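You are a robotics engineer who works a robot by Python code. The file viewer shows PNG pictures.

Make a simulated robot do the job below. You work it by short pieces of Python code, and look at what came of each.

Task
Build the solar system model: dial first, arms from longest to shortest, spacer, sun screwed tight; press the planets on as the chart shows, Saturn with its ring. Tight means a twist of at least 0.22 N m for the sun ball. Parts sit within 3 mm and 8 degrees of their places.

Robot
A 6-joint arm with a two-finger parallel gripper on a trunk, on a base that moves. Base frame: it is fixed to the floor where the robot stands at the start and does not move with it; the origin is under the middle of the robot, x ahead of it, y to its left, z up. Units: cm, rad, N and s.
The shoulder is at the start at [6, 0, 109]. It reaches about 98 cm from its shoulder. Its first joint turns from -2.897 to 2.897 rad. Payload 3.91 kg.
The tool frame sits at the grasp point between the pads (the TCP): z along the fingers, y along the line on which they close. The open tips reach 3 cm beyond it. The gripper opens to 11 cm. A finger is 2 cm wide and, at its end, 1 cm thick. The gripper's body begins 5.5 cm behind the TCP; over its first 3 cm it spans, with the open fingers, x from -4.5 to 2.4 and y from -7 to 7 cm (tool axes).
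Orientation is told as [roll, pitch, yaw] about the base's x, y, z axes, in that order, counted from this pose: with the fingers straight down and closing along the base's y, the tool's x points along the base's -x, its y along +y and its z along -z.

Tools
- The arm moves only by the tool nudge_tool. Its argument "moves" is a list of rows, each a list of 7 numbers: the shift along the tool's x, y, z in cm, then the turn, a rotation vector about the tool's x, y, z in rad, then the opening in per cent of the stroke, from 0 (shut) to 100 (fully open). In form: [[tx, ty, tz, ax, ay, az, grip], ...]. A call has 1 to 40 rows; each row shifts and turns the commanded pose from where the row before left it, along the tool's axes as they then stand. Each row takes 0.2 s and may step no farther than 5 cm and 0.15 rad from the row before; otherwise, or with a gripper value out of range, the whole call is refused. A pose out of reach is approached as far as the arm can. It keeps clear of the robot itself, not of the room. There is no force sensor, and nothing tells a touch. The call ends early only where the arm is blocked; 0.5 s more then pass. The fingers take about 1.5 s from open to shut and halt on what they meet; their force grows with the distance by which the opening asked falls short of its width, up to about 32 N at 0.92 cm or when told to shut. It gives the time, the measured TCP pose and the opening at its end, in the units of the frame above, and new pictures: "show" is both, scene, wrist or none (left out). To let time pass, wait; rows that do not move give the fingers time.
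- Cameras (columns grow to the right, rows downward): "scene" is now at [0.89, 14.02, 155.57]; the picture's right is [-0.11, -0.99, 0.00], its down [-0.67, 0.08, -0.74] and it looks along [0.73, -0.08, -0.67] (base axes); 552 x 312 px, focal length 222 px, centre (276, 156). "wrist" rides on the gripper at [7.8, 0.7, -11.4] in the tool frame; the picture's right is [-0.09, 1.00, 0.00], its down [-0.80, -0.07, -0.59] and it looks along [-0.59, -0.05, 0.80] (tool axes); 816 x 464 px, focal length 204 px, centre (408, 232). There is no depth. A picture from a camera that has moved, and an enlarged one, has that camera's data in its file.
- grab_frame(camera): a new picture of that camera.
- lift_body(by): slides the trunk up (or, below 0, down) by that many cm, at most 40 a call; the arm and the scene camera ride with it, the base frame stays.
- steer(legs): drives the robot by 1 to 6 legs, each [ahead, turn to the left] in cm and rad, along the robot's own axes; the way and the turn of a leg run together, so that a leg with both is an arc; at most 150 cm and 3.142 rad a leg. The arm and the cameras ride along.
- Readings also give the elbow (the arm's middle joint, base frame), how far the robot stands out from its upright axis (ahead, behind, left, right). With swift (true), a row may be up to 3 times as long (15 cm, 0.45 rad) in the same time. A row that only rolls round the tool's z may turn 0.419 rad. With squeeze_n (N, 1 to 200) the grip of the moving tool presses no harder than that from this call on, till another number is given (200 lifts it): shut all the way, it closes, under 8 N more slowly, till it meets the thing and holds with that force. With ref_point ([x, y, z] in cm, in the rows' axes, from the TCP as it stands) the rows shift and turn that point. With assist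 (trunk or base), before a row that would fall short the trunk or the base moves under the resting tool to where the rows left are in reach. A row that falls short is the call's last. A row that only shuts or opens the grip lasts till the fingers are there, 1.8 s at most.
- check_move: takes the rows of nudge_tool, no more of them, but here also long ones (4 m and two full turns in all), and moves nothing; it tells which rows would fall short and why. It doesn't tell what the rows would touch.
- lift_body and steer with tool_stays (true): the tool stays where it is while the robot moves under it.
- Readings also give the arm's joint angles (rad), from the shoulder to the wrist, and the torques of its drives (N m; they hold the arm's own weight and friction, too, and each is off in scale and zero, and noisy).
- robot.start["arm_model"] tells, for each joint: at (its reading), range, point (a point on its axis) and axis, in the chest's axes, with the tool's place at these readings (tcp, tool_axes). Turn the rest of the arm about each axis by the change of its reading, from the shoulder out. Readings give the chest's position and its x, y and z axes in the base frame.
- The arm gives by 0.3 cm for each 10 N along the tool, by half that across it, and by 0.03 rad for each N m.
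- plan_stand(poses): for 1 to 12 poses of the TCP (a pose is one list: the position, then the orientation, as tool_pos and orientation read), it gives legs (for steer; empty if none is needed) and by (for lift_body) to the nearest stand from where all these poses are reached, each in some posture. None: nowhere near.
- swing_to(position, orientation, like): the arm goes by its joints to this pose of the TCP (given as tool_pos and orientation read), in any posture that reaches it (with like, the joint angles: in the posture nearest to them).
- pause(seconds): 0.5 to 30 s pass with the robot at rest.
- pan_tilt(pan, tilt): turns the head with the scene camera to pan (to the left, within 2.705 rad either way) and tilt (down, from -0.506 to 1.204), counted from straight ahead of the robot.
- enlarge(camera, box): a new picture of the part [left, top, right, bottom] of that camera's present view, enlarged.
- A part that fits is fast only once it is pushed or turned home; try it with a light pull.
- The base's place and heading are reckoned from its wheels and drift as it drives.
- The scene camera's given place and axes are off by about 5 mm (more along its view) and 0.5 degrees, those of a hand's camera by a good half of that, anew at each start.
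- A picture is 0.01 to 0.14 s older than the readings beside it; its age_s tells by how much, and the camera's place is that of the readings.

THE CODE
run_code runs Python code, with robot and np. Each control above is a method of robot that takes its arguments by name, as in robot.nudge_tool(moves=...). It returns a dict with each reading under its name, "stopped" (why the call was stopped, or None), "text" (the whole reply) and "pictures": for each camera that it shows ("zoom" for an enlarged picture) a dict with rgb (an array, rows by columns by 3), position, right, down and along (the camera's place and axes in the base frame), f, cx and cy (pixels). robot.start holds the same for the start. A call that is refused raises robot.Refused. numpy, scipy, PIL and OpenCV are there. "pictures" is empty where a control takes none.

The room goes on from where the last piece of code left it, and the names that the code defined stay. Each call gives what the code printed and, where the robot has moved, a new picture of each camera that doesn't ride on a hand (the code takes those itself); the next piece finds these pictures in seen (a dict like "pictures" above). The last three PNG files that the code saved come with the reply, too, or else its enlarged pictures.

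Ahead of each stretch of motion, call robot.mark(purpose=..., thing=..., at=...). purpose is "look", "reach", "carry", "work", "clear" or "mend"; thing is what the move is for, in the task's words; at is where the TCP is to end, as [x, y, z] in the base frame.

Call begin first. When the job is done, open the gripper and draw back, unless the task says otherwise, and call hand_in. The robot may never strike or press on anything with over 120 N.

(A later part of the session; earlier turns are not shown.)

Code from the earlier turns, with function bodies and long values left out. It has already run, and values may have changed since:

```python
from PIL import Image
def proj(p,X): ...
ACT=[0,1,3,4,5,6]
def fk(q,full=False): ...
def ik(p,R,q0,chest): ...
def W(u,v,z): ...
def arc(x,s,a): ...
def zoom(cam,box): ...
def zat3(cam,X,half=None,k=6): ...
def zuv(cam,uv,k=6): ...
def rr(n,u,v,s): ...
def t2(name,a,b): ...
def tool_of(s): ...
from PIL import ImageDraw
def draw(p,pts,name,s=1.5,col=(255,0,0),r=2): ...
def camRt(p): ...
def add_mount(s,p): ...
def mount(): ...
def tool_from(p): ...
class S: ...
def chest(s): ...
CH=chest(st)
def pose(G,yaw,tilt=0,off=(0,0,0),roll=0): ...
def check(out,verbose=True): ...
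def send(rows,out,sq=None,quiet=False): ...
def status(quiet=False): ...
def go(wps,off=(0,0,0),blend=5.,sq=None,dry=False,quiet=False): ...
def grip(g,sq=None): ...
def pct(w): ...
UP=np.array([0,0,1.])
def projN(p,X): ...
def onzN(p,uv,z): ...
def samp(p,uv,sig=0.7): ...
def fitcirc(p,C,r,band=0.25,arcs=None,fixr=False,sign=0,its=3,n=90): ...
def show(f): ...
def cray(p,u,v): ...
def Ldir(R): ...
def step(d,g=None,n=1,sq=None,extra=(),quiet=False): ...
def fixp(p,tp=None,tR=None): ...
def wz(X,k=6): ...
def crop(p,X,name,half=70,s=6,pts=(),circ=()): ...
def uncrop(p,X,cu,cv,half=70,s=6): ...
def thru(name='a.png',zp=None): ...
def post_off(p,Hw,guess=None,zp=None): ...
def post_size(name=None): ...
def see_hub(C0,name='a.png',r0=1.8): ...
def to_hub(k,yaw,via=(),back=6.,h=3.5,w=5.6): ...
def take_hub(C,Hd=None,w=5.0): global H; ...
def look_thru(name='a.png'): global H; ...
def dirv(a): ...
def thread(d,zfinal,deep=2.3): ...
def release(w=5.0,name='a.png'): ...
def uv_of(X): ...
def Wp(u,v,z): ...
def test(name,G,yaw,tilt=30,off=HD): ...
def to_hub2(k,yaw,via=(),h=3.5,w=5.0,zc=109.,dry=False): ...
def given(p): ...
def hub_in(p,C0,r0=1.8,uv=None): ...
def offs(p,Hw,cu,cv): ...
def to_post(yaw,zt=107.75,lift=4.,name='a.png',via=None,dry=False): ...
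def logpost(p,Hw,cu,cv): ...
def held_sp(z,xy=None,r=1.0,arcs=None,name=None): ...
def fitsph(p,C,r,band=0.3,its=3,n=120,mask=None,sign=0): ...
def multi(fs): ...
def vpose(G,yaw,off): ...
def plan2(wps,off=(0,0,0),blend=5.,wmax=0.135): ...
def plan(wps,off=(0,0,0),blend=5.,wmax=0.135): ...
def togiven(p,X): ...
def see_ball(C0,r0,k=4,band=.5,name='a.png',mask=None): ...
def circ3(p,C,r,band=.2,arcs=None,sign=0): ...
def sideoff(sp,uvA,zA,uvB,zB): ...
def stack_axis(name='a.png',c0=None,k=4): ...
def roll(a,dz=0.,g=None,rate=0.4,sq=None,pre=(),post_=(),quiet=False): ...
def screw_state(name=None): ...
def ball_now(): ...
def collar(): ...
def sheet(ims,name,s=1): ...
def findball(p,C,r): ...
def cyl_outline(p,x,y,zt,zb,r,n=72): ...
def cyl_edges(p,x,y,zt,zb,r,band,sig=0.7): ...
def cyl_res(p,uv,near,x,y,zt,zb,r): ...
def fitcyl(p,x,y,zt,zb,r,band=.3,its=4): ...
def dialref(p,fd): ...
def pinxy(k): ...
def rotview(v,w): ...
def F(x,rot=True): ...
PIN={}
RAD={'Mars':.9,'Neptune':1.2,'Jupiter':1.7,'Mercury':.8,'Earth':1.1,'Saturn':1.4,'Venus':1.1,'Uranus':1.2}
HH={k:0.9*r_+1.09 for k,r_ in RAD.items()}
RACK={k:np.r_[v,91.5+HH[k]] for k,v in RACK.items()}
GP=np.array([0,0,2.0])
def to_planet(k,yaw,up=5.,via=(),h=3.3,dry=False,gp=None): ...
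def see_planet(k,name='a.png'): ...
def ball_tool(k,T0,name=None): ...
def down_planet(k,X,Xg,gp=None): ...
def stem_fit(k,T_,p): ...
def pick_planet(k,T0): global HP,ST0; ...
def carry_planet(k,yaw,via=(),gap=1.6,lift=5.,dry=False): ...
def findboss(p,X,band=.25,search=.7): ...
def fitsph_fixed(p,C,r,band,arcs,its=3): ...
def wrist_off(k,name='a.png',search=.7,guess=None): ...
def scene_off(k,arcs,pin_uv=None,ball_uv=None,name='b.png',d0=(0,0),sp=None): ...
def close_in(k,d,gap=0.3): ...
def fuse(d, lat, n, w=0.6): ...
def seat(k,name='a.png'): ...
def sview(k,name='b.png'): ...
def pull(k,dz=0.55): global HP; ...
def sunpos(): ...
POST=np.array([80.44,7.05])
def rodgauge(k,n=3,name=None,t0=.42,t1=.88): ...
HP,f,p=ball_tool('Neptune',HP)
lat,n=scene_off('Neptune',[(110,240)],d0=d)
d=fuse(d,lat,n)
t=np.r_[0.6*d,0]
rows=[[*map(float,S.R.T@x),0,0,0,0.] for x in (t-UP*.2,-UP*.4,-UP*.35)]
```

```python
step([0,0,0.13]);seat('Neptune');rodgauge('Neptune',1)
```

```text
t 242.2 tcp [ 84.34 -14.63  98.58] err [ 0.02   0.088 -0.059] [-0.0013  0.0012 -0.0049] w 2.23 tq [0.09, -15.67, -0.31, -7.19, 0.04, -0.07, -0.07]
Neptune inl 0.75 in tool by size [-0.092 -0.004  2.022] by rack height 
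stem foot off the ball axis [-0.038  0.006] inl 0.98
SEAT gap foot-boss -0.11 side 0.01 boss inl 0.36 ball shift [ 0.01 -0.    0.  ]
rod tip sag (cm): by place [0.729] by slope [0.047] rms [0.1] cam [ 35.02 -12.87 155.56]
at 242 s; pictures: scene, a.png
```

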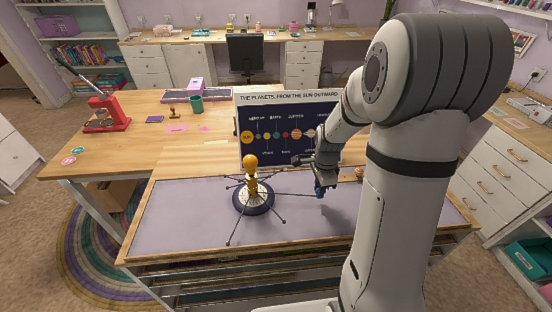

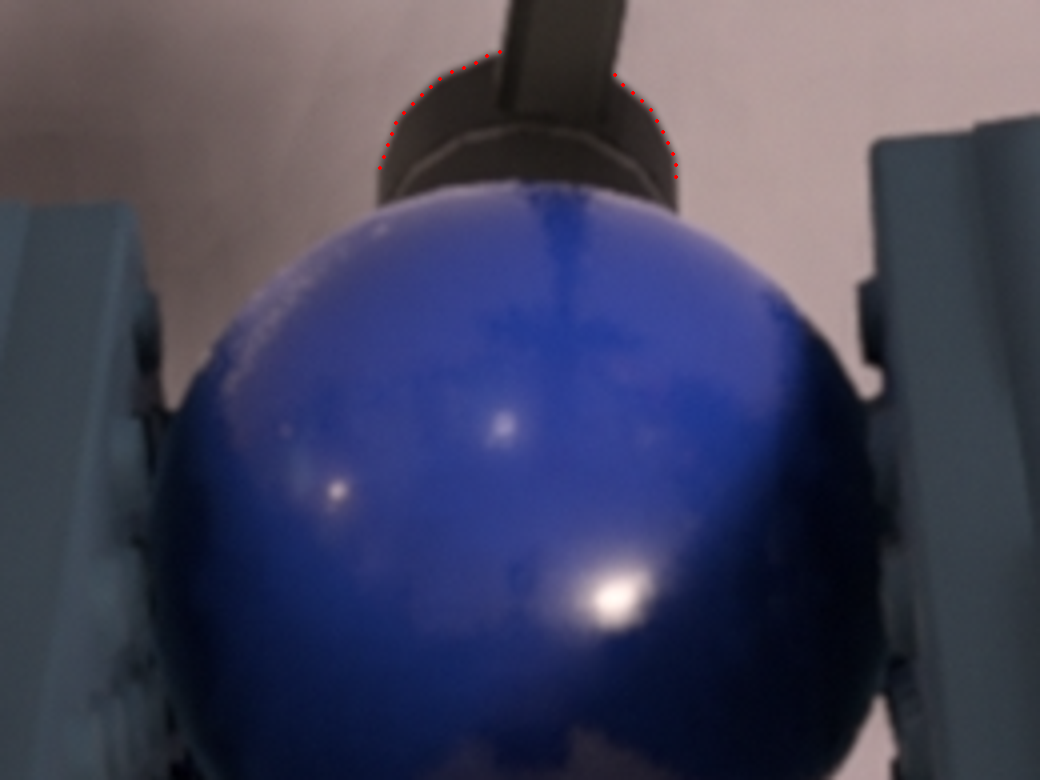

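```python
print(CH)
def jac(q,off=2.0):
    p,R,pts,axs=fk(np.array(q,float),True);x=p+R@[0,0,off]
    return np.array([np.cross(a,(x-c)/100) for a,c in zip(axs,pts)])   # per joint, chest axes
def force(l,l0):
    J=jac(l['q']);dt=(np.array(l['tq'])-np.array(l0['tq']))[ACT];w=1/np.array([.35,.45,.2,.08,.1,.06])
    F,*_=np.linalg.lstsq(-J*w[:,None],dt*w,rcond=None);return F
l0=[l for l in S.log if l['t']==238.7][0]
for l in S.log:
    if l['t']>225: print(l['t'],round(l['cp'][2],2),force(l,l0).round(1))
print(jac(l0['q']).round(2))
```

```text
(array([ 39.31, -26.23, 108.96]), array([[ 0.9329, -0.3603,  0.0004],
       [ 0.3603,  0.9329,  0.0001],
       [-0.0004,  0.0001,  1.    ]]))
225.4 101.09 [ 0.5  0.2 -0.9]
226.5 99.73 [-0.2 -0.3  0.8]
227.8 98.93 [0.2 0.8 1.1]
228.7 98.43 [0.4 0.6 1.7]
229.2 98.18 [-0.1 -0.1  4.7]
230.7 98.73 [ 1.  -0.2 -1. ]
231.8 99.63 [ 0.6  0.2 -1.3]
233.2 98.53 [ 2.  -3.1  3. ]
233.8 98.13 [ 0.3 -1.5  6.7]
234.4 97.78 [-0.  -3.8 10.8]
235.0 98.48 [ 0.6 -6.2  0.6]
236.3 99.08 [ 0.5 -0.2 -0.8]
237.4 101.08 [-0.2  0.   0.3]
238.7 99.8 [0. 0. 0.]
239.6 98.85 [-0.8 -0.6  1.4]
240.1 98.63 [-0.9 -2.3  1.6]
240.5 98.38 [-0.  -1.1  0.7]
241.2 97.93 [-1.9 -0.6  8.5]
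241.8 98.51 [-0.4 -0.7  0.9]
242.2 98.64 [-0.  -0.5 -2.9]
[[-0.05 -0.4  -0.  ]
 [-0.11  0.01 -0.4 ]
 [-0.48  0.06 -0.26]
 [ 0.02  0.14 -0.  ]
 [-0.22  0.03 -0.  ]
 [ 0.   -0.    0.  ]]
at 242 s; pictures: none, as the robot has not moved
```

```python
def fl(x): return [float(v) for v in x]
def leave_to(k0,k,yaw,up=5.,via=(),w=None,gp=None):
    gp=GP if gp is None else gp
    robot.mark(purpose='clear',thing=k0,at=fl(S.p))
    grip(pct(w if w else 2*RAD[k0]+1.2),sq=200)
    robot.mark(purpose='reach',thing=k,at=fl(vpose(RACK[k],yaw,gp)[0]))
    to_planet(k,yaw,up=up,via=via,gp=gp)
    return see_planet(k)
to_planet('Uranus',-85,dry=True)
X,Xg=leave_to('Neptune','Uranus',-85)
sview('Neptune');Image.fromarray(S.pw['rgb']).save('c.png')
```

```text
rows 15 ik err 0.00 limit margin 0.37 min j6 0.68 max dq 0.18 end q [0.78 0.91 0.   1.07 0.   1.17 0.73]
t 243.0 tcp [ 84.37 -14.54  98.69] err [0.058 0.171 0.056] [-0.0012 -0.0005 -0.0037] w 3.63 tq [0.21, -13.67, -0.22, -6.14, -0.01, -0.05, -0.01]
rows 15 ik err 0.00 limit margin 0.37 min j6 0.68 max dq 0.18 end q [0.78 0.91 0.   1.07 0.   1.17 0.73]
t 246.5 tcp [108.29 -51.88  98.76] err [-0.16  -0.007 -0.206] [-0.0014  0.0008 -0.0034] w 3.63 tq [0.41, -27.5, -0.27, -8.32, -0.01, -0.05, -0.05]
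Uranus inl 0.84 by size [108.73 -51.83  93.81] by height [108.72 -51.8   93.88] given [108.56 -51.82  93.61]
at 247 s; pictures: scene, a.png, b.png, c.png
```

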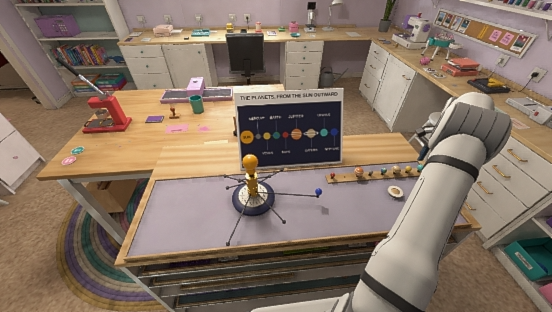

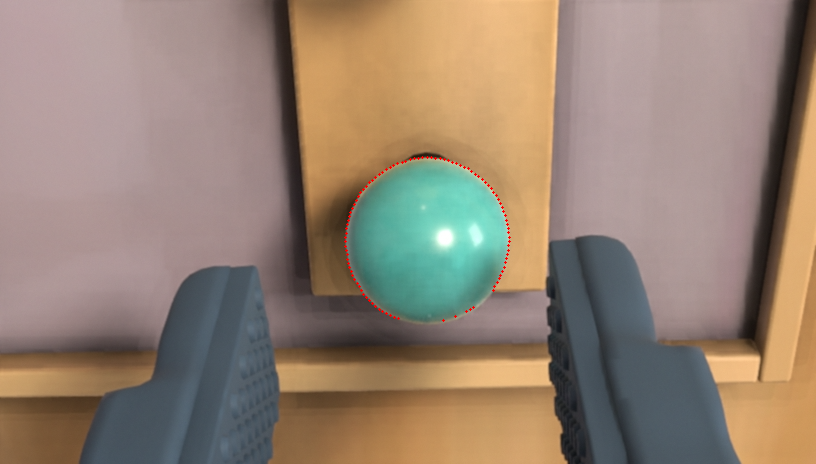

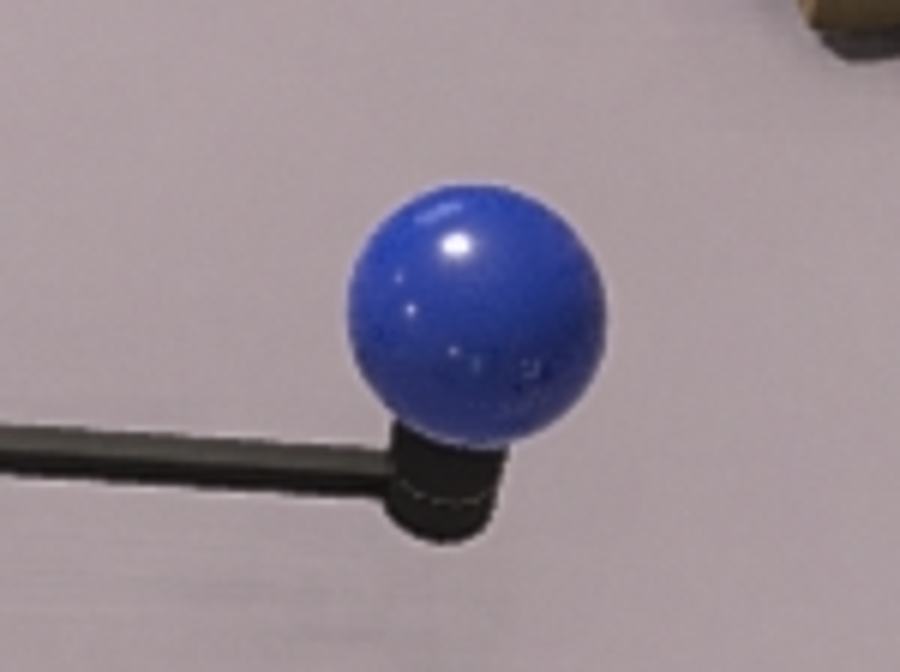

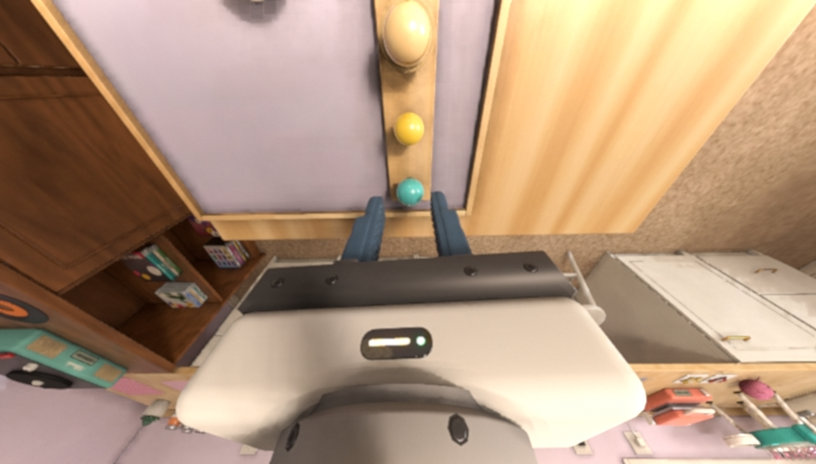

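```python
Image.fromarray(zoom('scene',[232,100,348,166])['rgb']).resize((1104,624),Image.LANCZOS).save('a.png')
Image.fromarray(zoom('scene',[320,148,430,210])['rgb']).resize((1104,624),Image.LANCZOS).save('b.png')
```

```text
at 247 s; pictures: a.png, b.png
```

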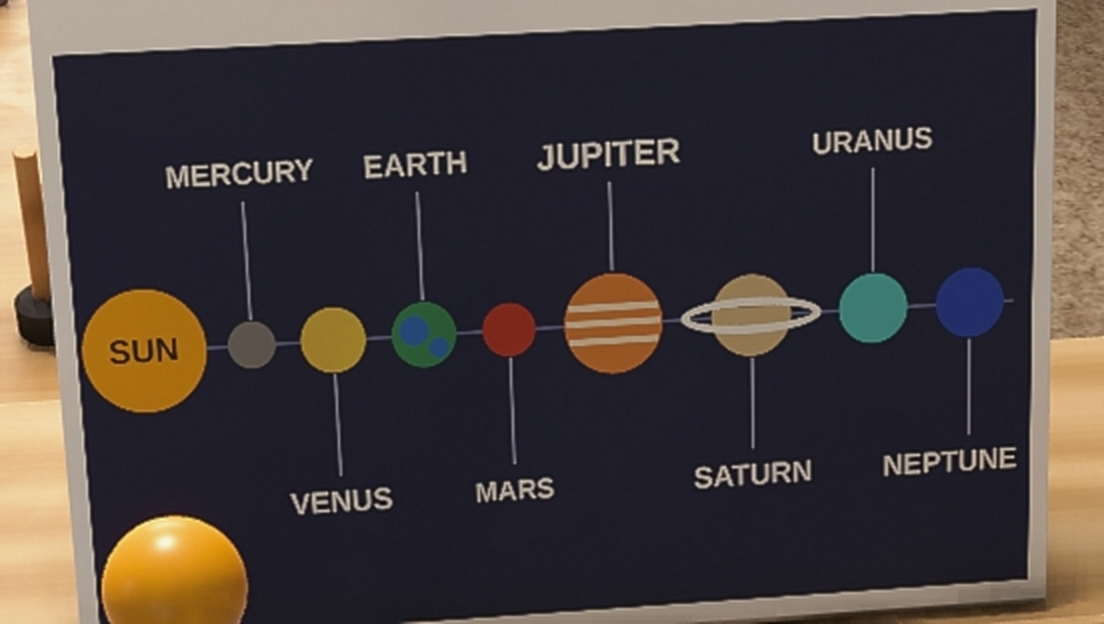

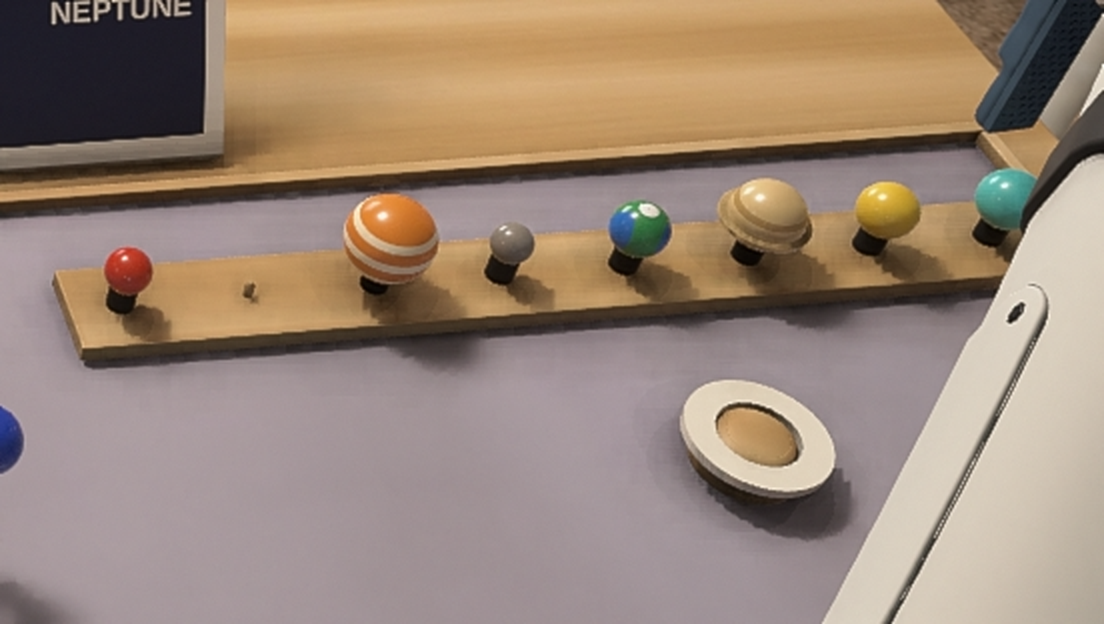

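```python
PS={}
ims=[]
for k in ['Neptune','Uranus','Saturn','Jupiter','Mars','Earth','Venus','Mercury']:
    sp=zat3('scene',PIN[k]);fb=findboss(sp,PIN[k],search=1.05);PS[k]=np.array([fb['x'],fb['y'],PIN[k][2]])
    print(k,'inl %.2f'%fb['inl'],PS[k].round(2),'minus PIN',(PS[k]-PIN[k]).round(2),'len %.2f'%np.linalg.norm(PS[k][:2]-POST))
    u,v=proj(sp,PS[k]);im=Image.fromarray(sp['rgb']).crop((int(u-30),int(v-35),int(u+30),int(v+25))).resize((240,240),Image.BICUBIC);dr=ImageDraw.Draw(im)
    for q in fb['uv']:
        a,b=(q-[int(u-30),int(v-35)])*4;dr.ellipse([a-1,b-1,a+1,b+1],fill=(255,0,0))
    ims.append(np.array(im))
Image.fromarray(np.vstack([np.hstack(ims[:4]),np.hstack(ims[4:])])).save('b.png')
T_,f,p=down_planet('Uranus',X,Xg)
```

```text
Neptune inl 0.58 [ 83.9  -14.91  94.46] minus PIN [-0.42 -0.14  0.  ] len 22.23
Uranus inl 0.78 [60.07  7.6  95.55] minus PIN [-0.27  0.25  0.  ] len 20.38
Saturn inl 0.75 [70.14 -6.25 96.65] minus PIN [-0.51  0.1   0.  ] len 16.82
Jupiter inl 0.49 [90.   -0.86 97.74] minus PIN [0.25 0.28 0.  ] len 12.41
Mars inl 0.54 [80.95 17.23 98.83] minus PIN [-0.3   0.27  0.  ] len 10.19
Earth inl 0.79 [75.57 13.87 99.92] minus PIN [-0.37  0.23  0.  ] len 8.38
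Venus inl 0.65 [ 82.84   1.73 101.02] minus PIN [-0.37 -0.04  0.  ] len 5.84
Mercury inl 0.64 [ 77.58  10.26 102.11] minus PIN [-0.33  0.15  0.  ] len 4.30
t 247.8 tcp [108.57 -52.07  95.81] err [-0.095 -0.259  0.035] [-0.0038  0.0012 -0.0024] w 3.31 tq [0.11, -27.64, -0.4, -8.04, 0.02, -0.03, -0.02]
Uranus inl 0.74 in tool by size [0.016 0.091 2.008] by rack height [-0.06   0.084  2.14 ]
at 248 s; pictures: scene, b.png, a.png
```

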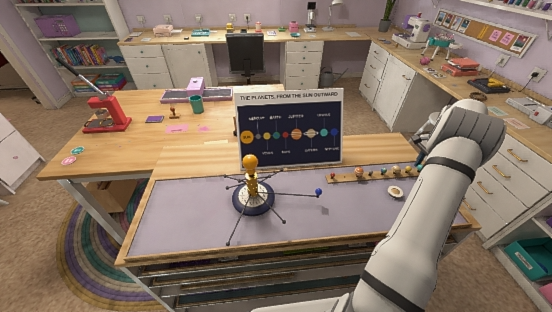

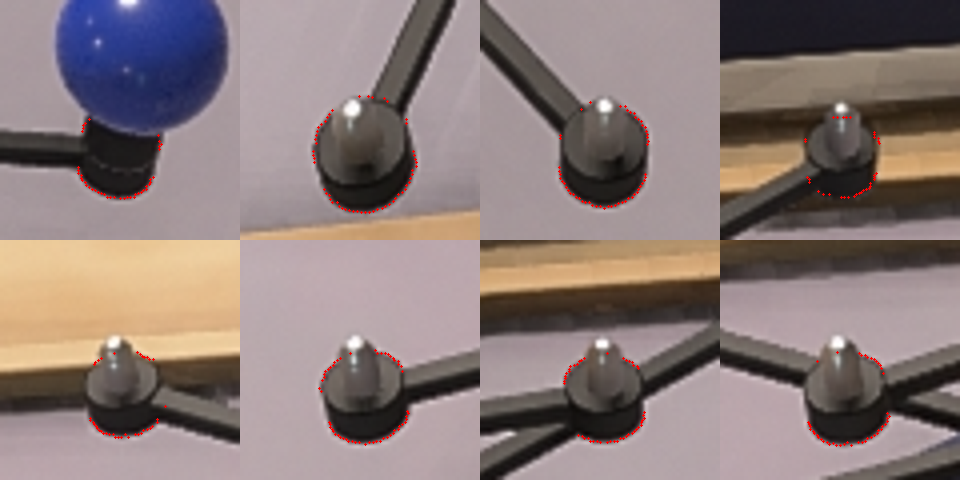

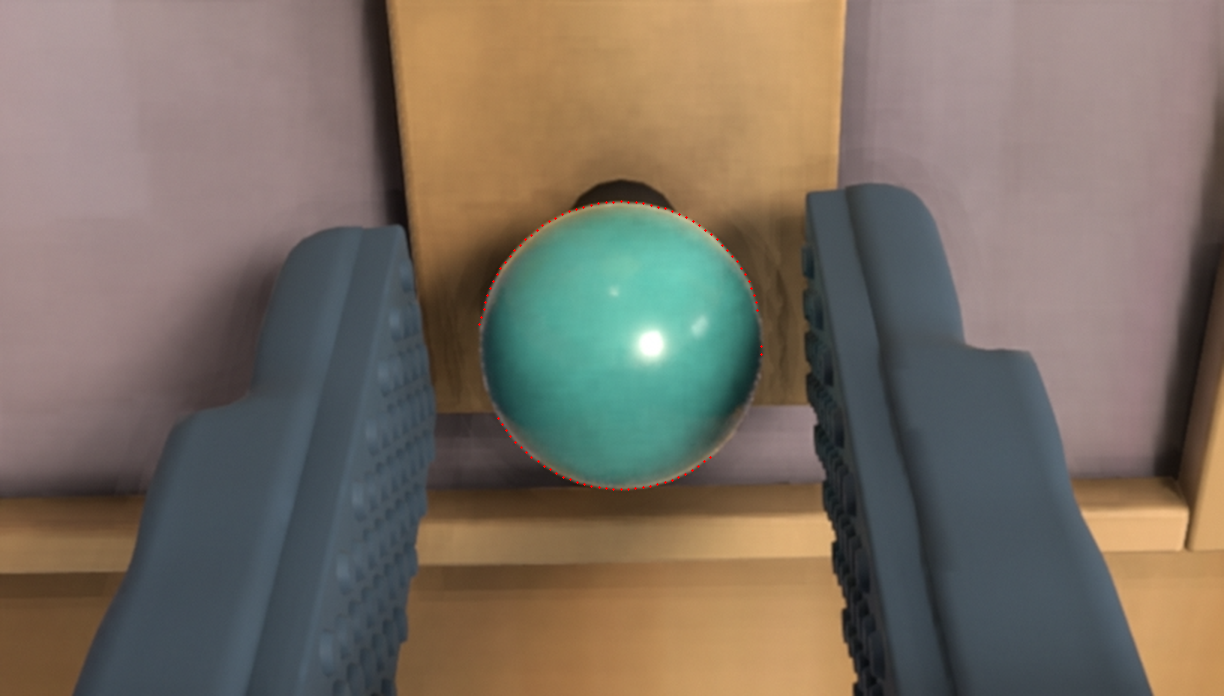

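```python
for k in ['Uranus','Saturn','Jupiter']: PIN[k]=PS[k]+[0.38,-(0.013*PS[k][1]+0.03),0]
print(PIN['Uranus'],PIN['Saturn'],PIN['Jupiter'])
def pick2(k,T0):
    global HP
    pick_planet(k,T0)
    T1,f,p=ball_tool(k,HP);zc=RACK[k][2]-(S.mp-S.p)[2]*0.7-0.03;Xz=f['o']+f['d']*(zc-f['o'][2])/f['d'][2]
    HP=(T1+S.R.T@(Xz-S.p))/2;print('HP',HP.round(3))
pick2('Uranus',T_)
robot.mark(purpose='carry',thing='Uranus',at=fl(PIN['Uranus']+UP*(HH['Uranus']+HP[2])))
carry_planet('Uranus',-85,lift=9.5)
Tn,f,p=ball_tool('Uranus',HP);stem_fit('Uranus',HP,p)
d,f,p=wrist_off('Uranus');sview('Uranus')
```

```text
[60.44809364  7.47337672 95.553     ] [70.51750934 -6.19957228 96.646     ] [90.37842541 -0.87695787 97.739     ]
stem foot off the ball axis [0.006 0.007] inl 1.00
t 248.8 tcp [108.44 -52.02  95.82] err [-0.225 -0.212  0.046] [-0.0037  0.0011 -0.0039] w 2.24 tq [0.24, -26.48, -0.38, -8.43, -0.09, 0.09, 0.0]
Uranus inl 0.68 in tool by size [0.01  0.003 2.077] by rack height [-0.033 -0.001  2.151]
stem foot off the ball axis [0.006 0.029] inl 1.00
Uranus inl 0.67 in tool by size [0.01  0.003 2.076] by rack height [-0.033 -0.001  2.151]
HP [-0.016  0.001  2.121]
rows 27 ik err 0.00 limit margin 0.19 min j6 0.71 max dq 0.17 end q [-0.74  0.11  0.    2.32 -0.    0.71  2.26]
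t 254.7 tcp [ 60.38   7.55 102.14] err [-0.065  0.066 -0.124] [-0.0024  0.0012 -0.0045] w 2.24 tq [-0.04, -11.29, -0.55, -6.23, -0.06, -0.04, 0.01]
Uranus inl 0.68 in tool by size [-0.016 -0.007  2.126] by rack height 
stem foot off the ball axis [-0.01   0.032] inl 0.93
boss inl 0.64 size -0.003 offset world [ 0.264 -0.125] tool [-0.223  0.188] foot gap to pin tip 1.53 pin given [60.63  7.42 95.51]
at 255 s; pictures: scene, c.png, a.png, b.png
```

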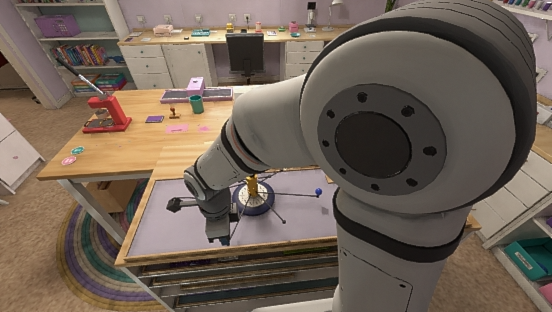

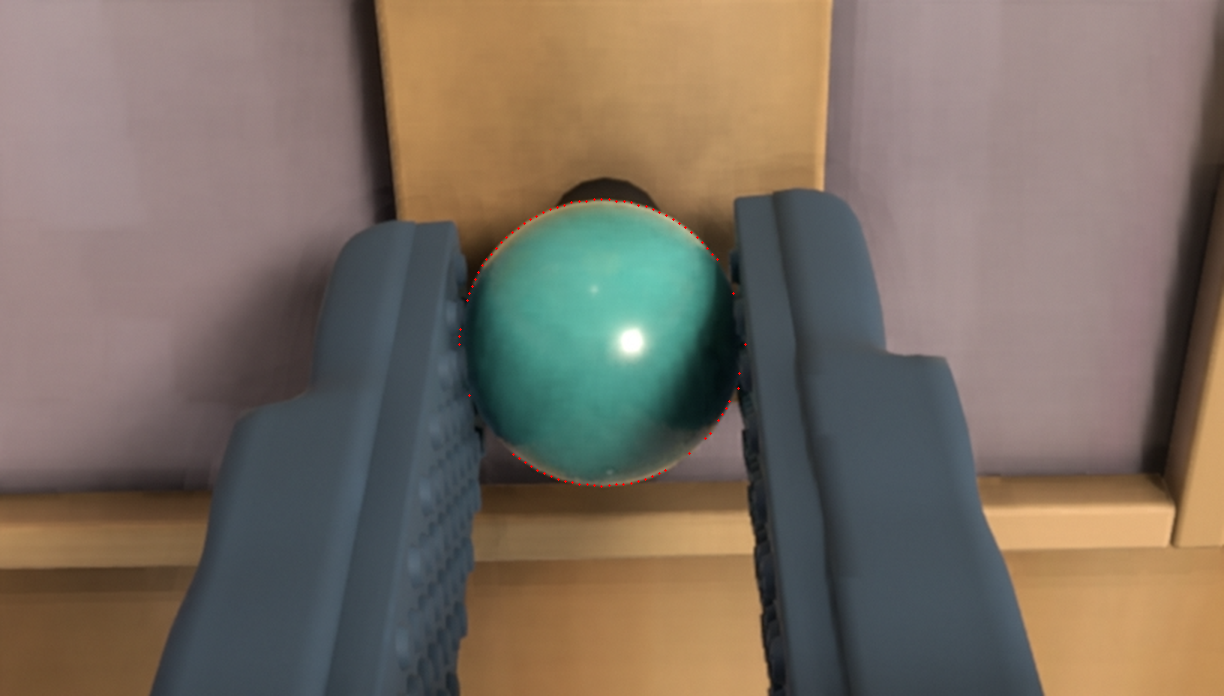

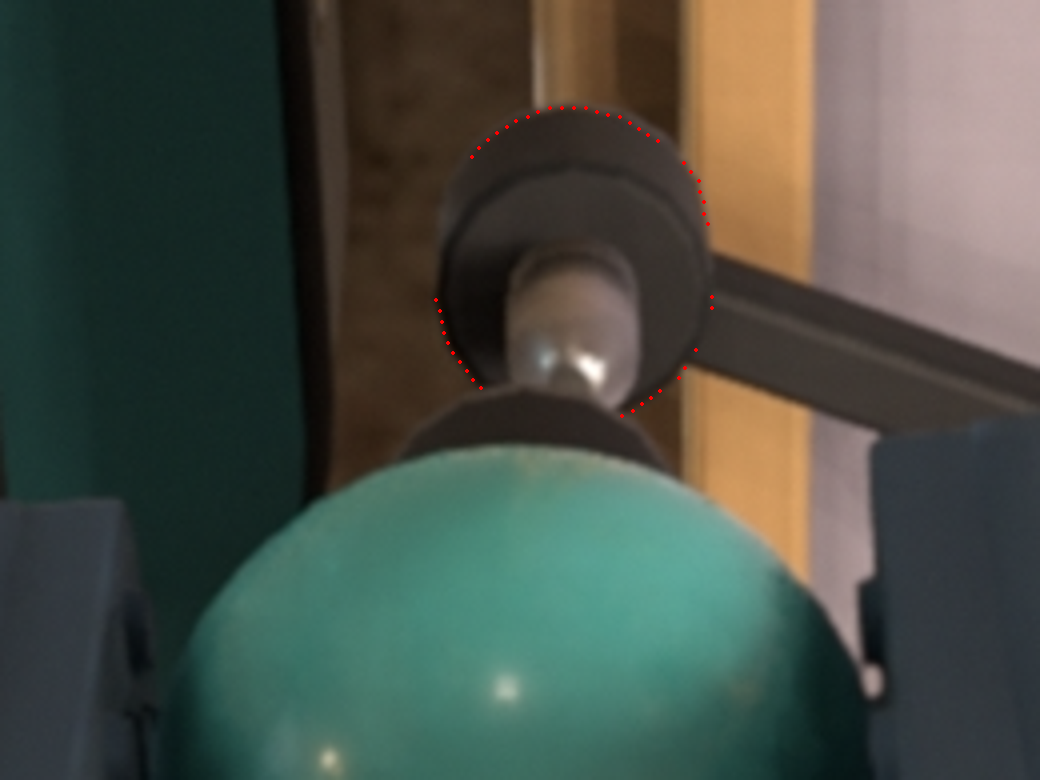

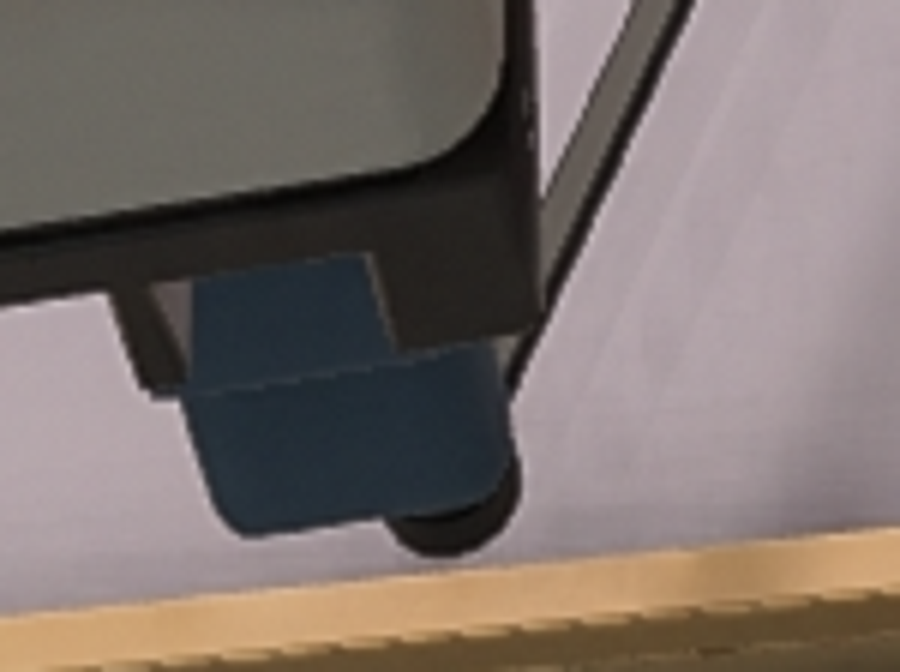

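```python
d=d-0.03*S.R[:2,1]
d,f,p=close_in('Uranus',d);sview('Uranus')
```

```text
rows 5 ik err 0.00 limit margin 0.23 min j6 0.67 max dq 0.01 end q [-0.74  0.14  0.    2.33 -0.    0.67  2.25]
t 256.0 tcp [ 60.88   7.51 100.96] err [ 0.213  0.168 -0.006] [-0.0024  0.0017 -0.0032] w 2.24 tq [0.46, -10.86, -0.46, -6.21, -0.06, -0.06, 0.0]
boss inl 0.57 size -0.003 offset world [-0.014  0.035] tool [0.038 0.002] foot gap to pin tip 0.30 pin given [60.86  7.53 95.56]
at 256 s; pictures: scene, a.png, b.png
```

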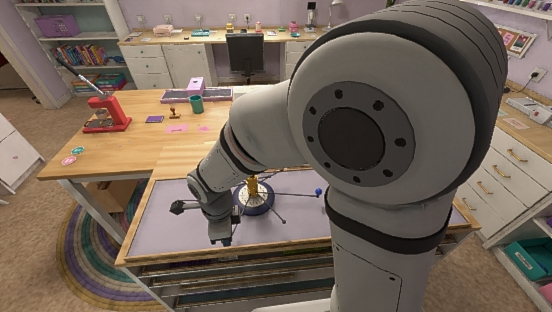

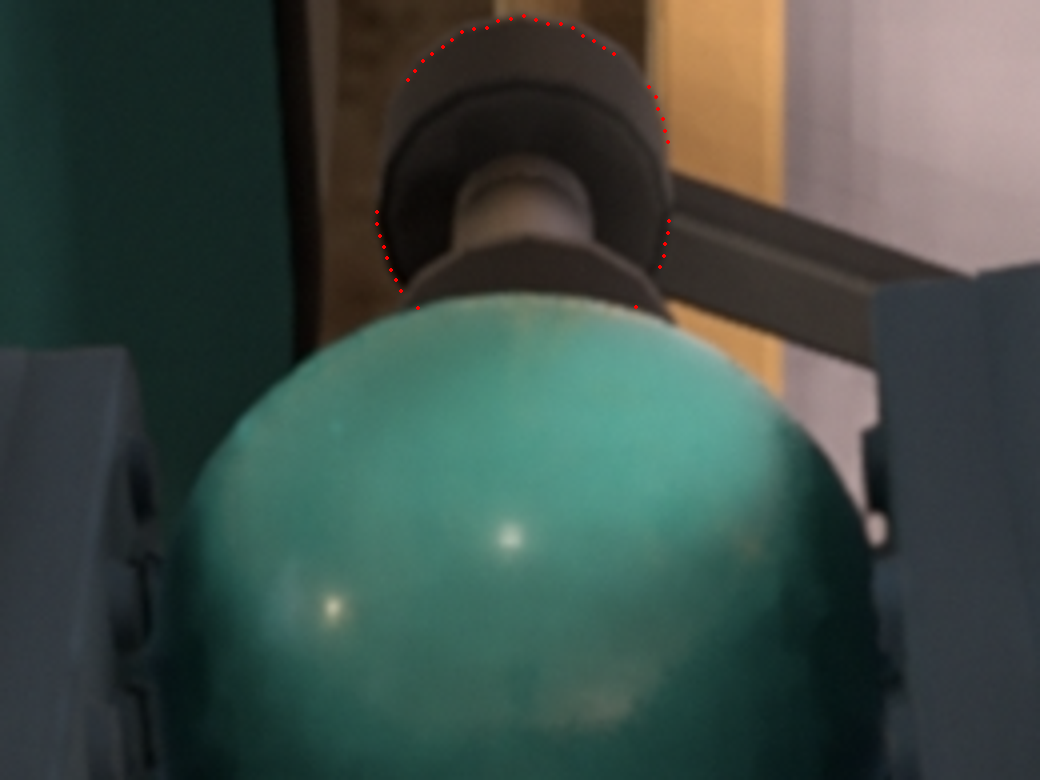

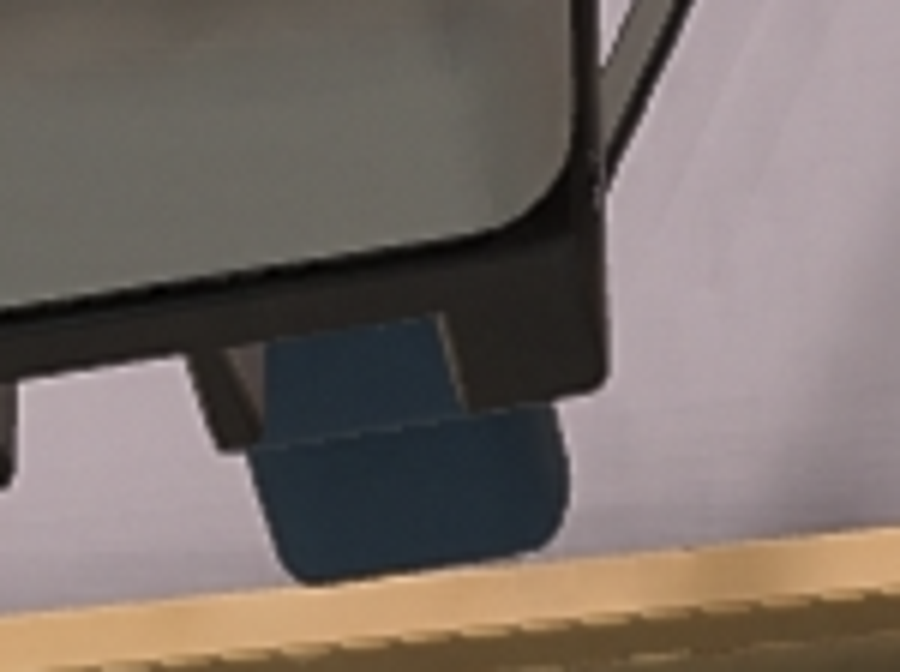

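```python
def rowsz(t,zs):
    t=np.r_[t[:2],0];rows=[[*map(float,S.R.T@((t if i==0 else 0)+UP*z)),0,0,0,0.] for i,z in enumerate(zs)]
    return send(rows,[(S.p+t+UP*sum(zs),S.R)],quiet=True)
def rep(k,tag,name=None):
    F=force(S.log[-1],L0);print(tag,'t',S.log[-1]['t'],'cmd z %.2f'%S.p[2],'read z %.2f'%S.mp[2],'F',F.round(1),'tq',S.log[-1]['tq']);g=seat(k,name);return F,g
def comp(k): return 0.03+0.035*(np.linalg.norm(PIN[k][:2]-POST)/22)**2
def slide_on(k,d,dz=1.15):
    global L0
    L0=S.log[-1]
    robot.mark(purpose='work',thing=k,at=fl(S.p-UP*1.3))
    rowsz(d,[-.2*dz,-.45*dz,-.35*dz]);return rep(k,'slid','a.png')
def side(F):   # shift that sheds half of a side load
    return np.clip((CH[1]@F)[:2]*0.015*0.7,-.06,.06)
def press(k,F,g,N=6.5):
    dz=max(g+0.10,0)+max(N-max(F[2]-1,0),2)*comp(k)
    rowsz(side(F),[-.6*dz,-.4*dz]);return rep(k,'pressed','b.png')
def ease(k,F,pullN=0.8):
    dz=0.08+comp(k)*(F[2]-0.7+pullN)
    rowsz(side(F),[.6*dz,.4*dz]);return rep(k,'eased','c.png')
F,g=slide_on('Uranus',0.5*(d-0.055*S.R[:2,0]-0.03*S.R[:2,1]))
assert F[2]<4.5 and g<0.45
F,g=press('Uranus',F,g)
```

```text
slid t 256.9 cmd z 99.81 read z 99.78 F [-0.2  0.7  2.1] tq [1.01, -10.19, -0.43, -5.49, -0.11, -0.01, -0.09]
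Uranus inl 0.61 in tool by size [-0.036  0.002  2.179] by rack height 
stem foot off the ball axis [-0.025  0.018] inl 1.00
SEAT gap foot-boss -0.11 side 0.04 boss inl 0.42 ball shift [0.01 0.01 0.  ]
pressed t 257.6 cmd z 99.50 read z 99.69 F [2.4 2.  8.7] tq [0.16, -8.35, 0.0, -2.24, -0.07, 0.52, 0.01]
Uranus inl 0.61 in tool by size [0.009 0.009 2.082] by rack height 
stem foot off the ball axis [-0.018  0.019] inl 1.00
SEAT gap foot-boss -0.10 side 0.04 boss inl 0.43 ball shift [0.   0.01 0.  ]
at 258 s; pictures: scene, a.png, b.png
```

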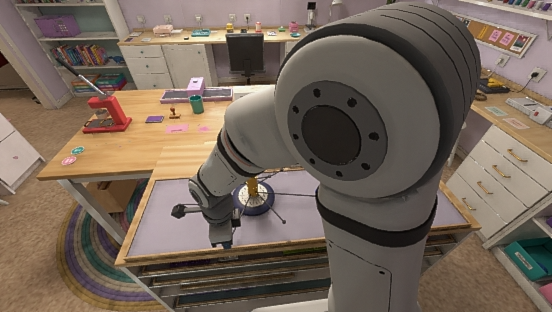

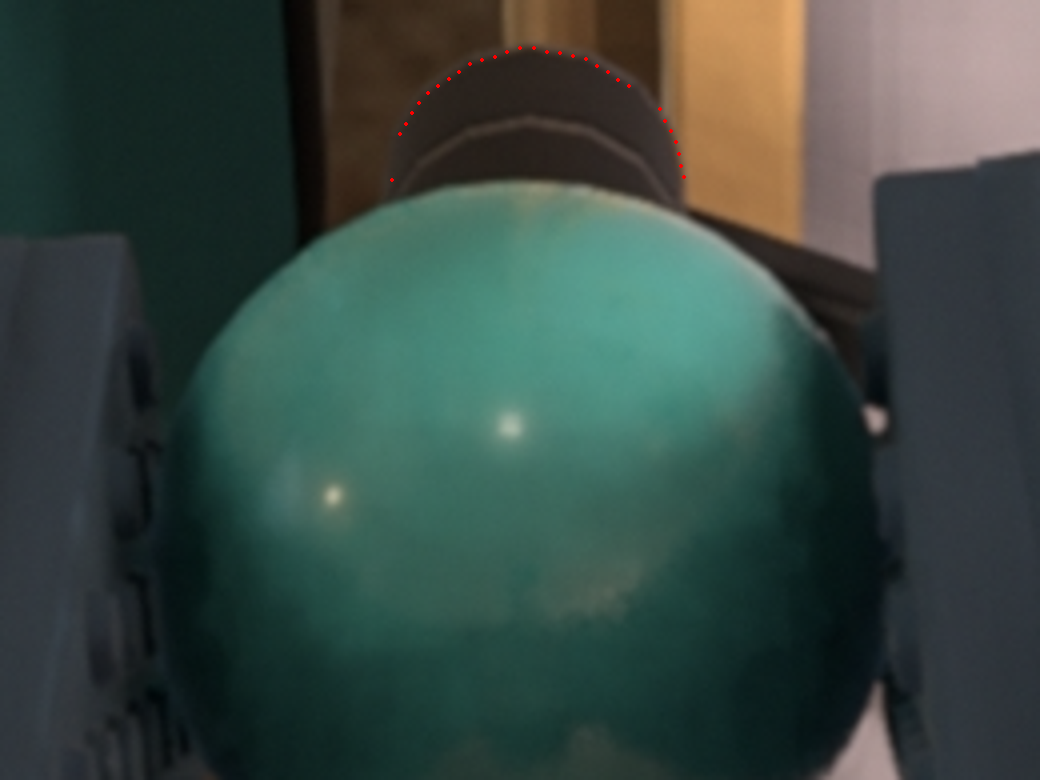

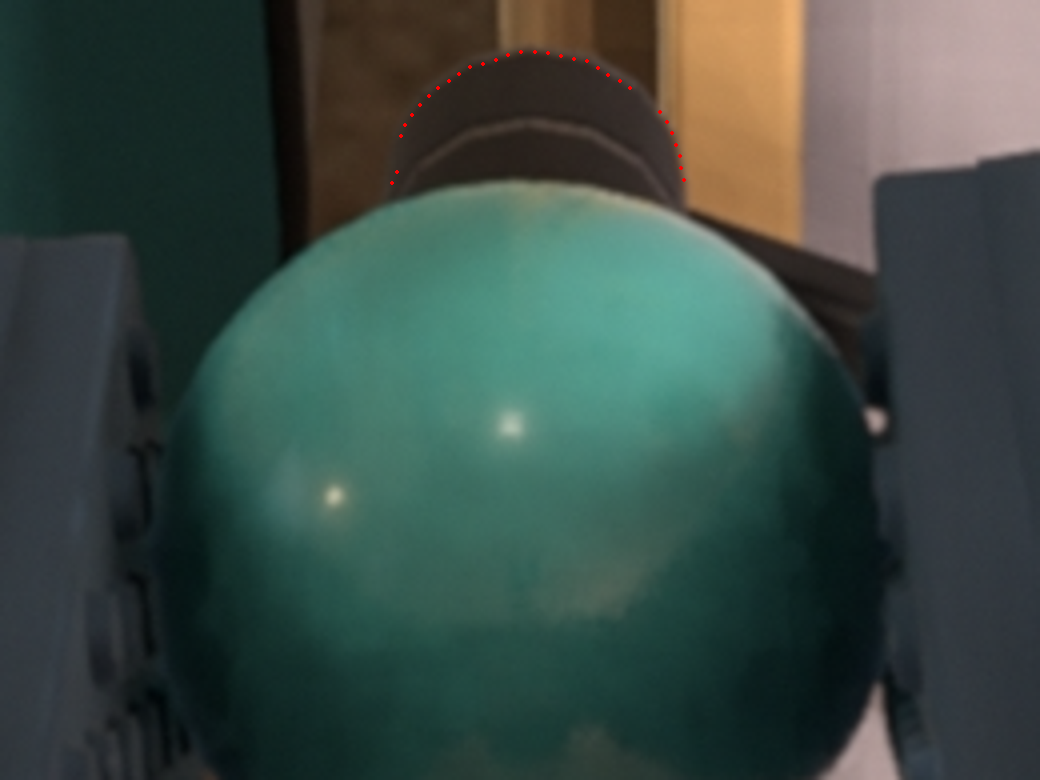

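```python
rowsz(side(F),[.32,.22]);F,g=rep('Uranus','eased','a.png')
```

```text
eased t 258.1 cmd z 100.04 read z 99.76 F [ 1.7  3.  -4.8] tq [1.35, -12.75, -0.31, -5.62, -0.13, 0.6, -0.05]
Uranus inl 0.65 in tool by size [0.01  0.009 2.078] by rack height 
stem foot off the ball axis [-0.017  0.019] inl 1.00
SEAT gap foot-boss -0.09 side 0.03 boss inl 0.46 ball shift [0.   0.01 0.  ]
at 258 s; pictures: scene, a.png
```

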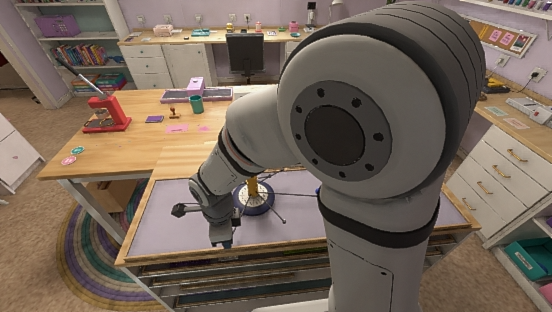

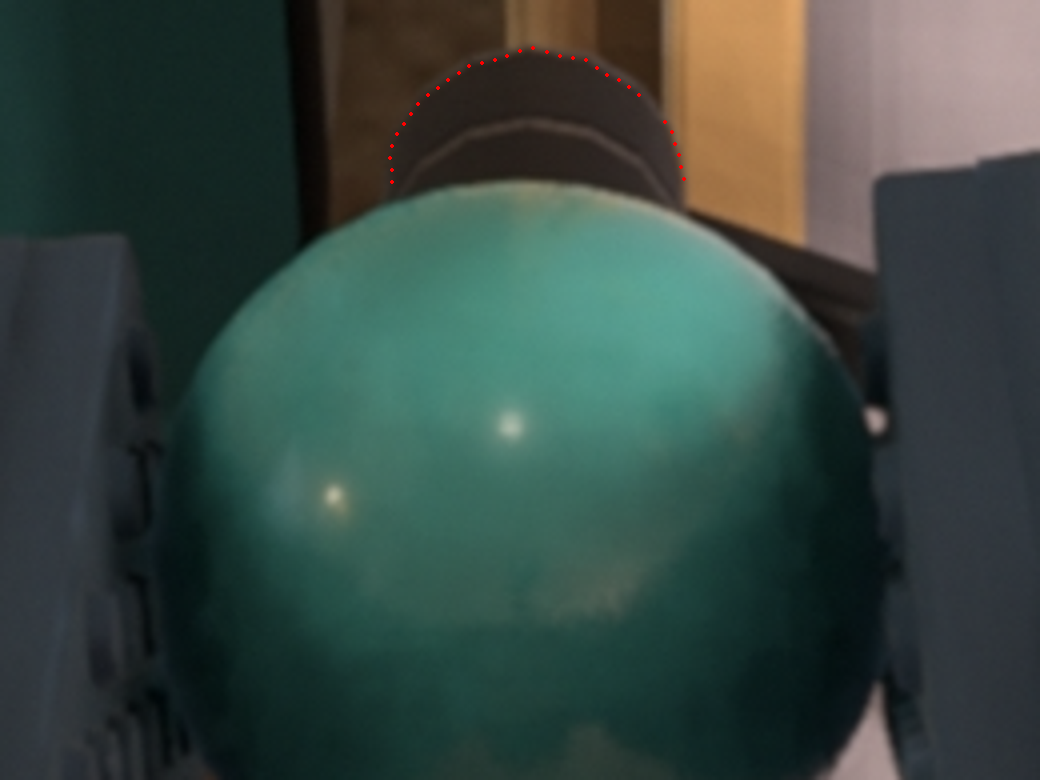

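```python
GS=np.array([0,0,1.75])
X,Xg=leave_to('Uranus','Saturn',-85,up=5.5,gp=GS)
sview('Uranus')
```

```text
t 258.9 tcp [ 60.69   7.43 100.05] err [0.022 0.073 0.013] [ 0.0008 -0.0014 -0.0036] w 3.63 tq [-0.12, -11.59, -0.1, -6.3, -0.06, 0.0, 0.03]
rows 20 ik err 0.00 limit margin 0.21 min j6 0.68 max dq 0.15 end q [0.67 0.73 0.   1.41 0.   1.   0.85]
t 263.4 tcp [104.79 -42.46  98.98] err [-0.155  0.023  0.08 ] [-0.0038 -0.003  -0.0054] w 4.64 tq [0.16, -24.59, -0.43, -7.52, -0.01, -0.03, -0.01]
Saturn inl 0.73 by size [105.18 -42.56  93.8 ] by height [105.19 -42.57  93.77] given [105.04 -42.53  93.89]
at 263 s; pictures: scene, a.png, b.png
```

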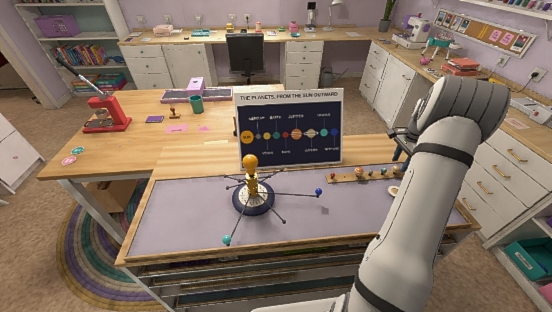

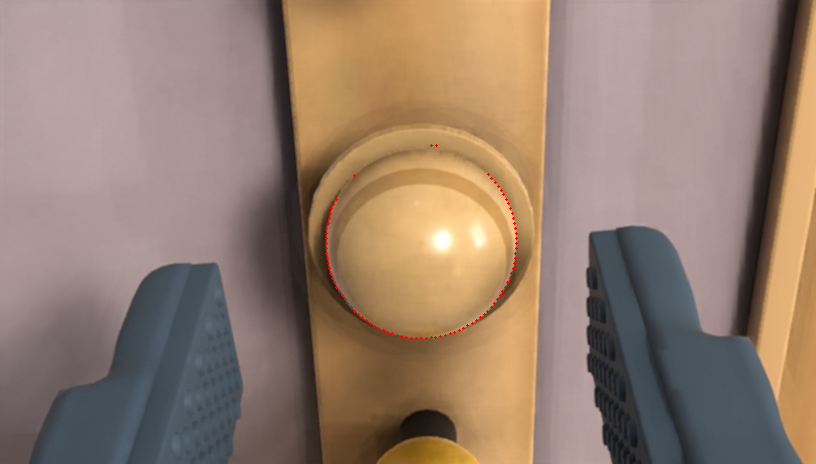

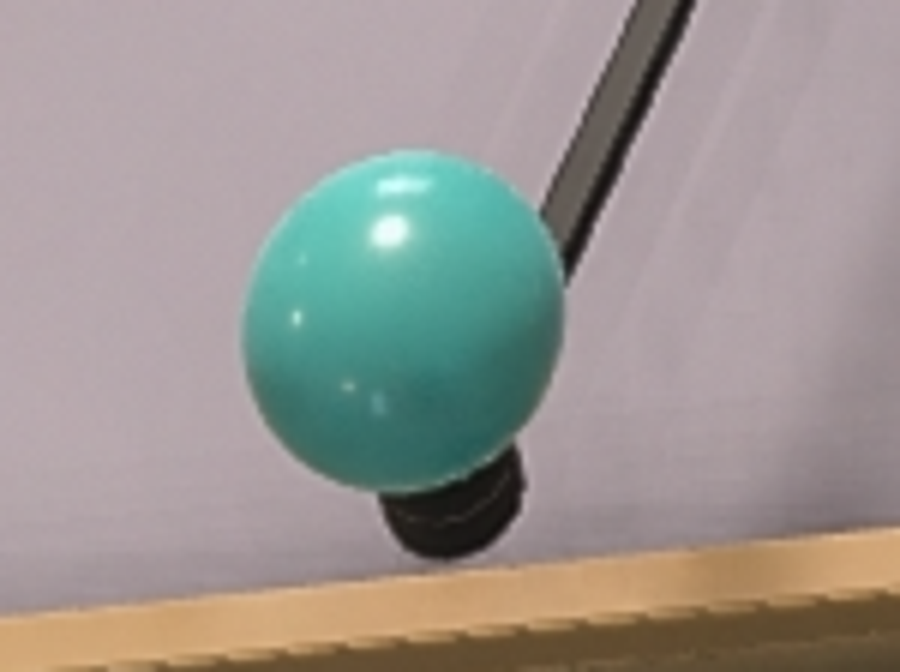

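```python
T_,f,p=down_planet('Saturn',X,Xg,GS)
```

```text
t 264.7 tcp [104.92 -42.56  95.69] err [-0.217 -0.001  0.124] [-0.0045 -0.0012 -0.0063] w 4.2 tq [0.28, -24.69, -0.49, -7.34, -0.03, -0.06, 0.0]
Saturn inl 0.72 in tool by size [-0.143  0.082  1.784] by rack height [-0.177  0.079  1.841]
at 265 s; pictures: scene, a.png
```

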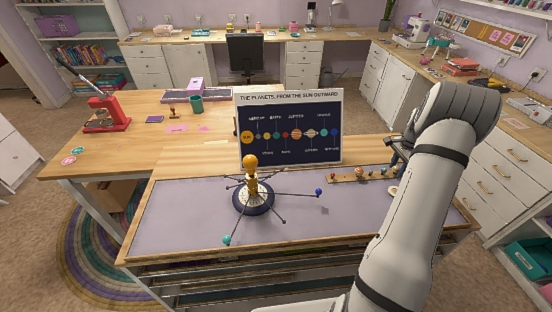

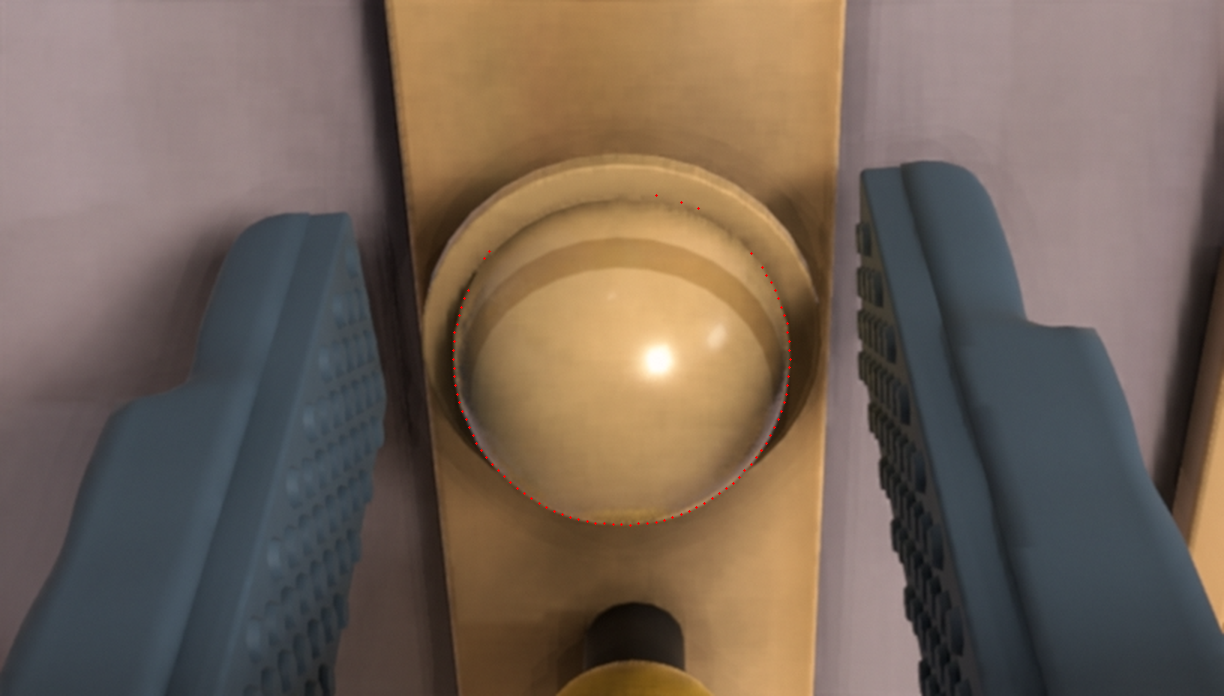

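```python
def flange(T,p,name=None,zf=-0.22):
    X=S.p+S.R@T;a0=np.degrees(np.arctan2(S.R[1,0],S.R[0,0]))
    fc=fitcirc(p,X+UP*zf,1.69,.07,arcs=[(a0-80,a0+80)],its=3,n=240)
    print('flange r %.3f'%fc['r'],'off ball',(S.R.T@(fc['C']-X)).round(3),'inl %.2f'%fc['inl'])
    if name: draw(p,fc['pts'],name,s=1.5,r=1)
    return fc
Tb=T_.copy();pS0=p
for zf in (-.1,-.2,-.3,-.4): flange(Tb,p,'a.png' if zf==-.2 else None,zf)
r=grip(0,sq=20)
HP,f,p=ball_tool('Saturn',T_-[0,0.08,0],'b.png')
for zf in (-.2,-.4): flange(HP,p,'c.png',zf)
```

```text
flange r 1.712 off ball [0.005 0.016 0.1  ] inl 0.51
flange r 1.660 off ball [0.1   0.007 0.2  ] inl 1.00
flange r 1.672 off ball [0.041 0.002 0.3  ] inl 1.00
flange r 1.685 off ball [-0.017 -0.003  0.4  ] inl 1.00
t 265.9 tcp [104.91 -42.5   95.57] err [-0.22   0.06  -0.001] [-0.0038 -0.001  -0.005 ] w 3.21 tq [0.38, -24.94, -0.27, -7.87, 0.0, 0.14, -0.04]
Saturn inl 0.46 in tool by size [ 0.698 -0.005  0.632] by rack height 
flange r 1.673 off ball [0.028 0.053 0.2  ] inl 0.54
flange r 1.699 off ball [-0.083  0.038  0.4  ] inl 0.50
at 266 s; pictures: scene, a.png, b.png, c.png
```

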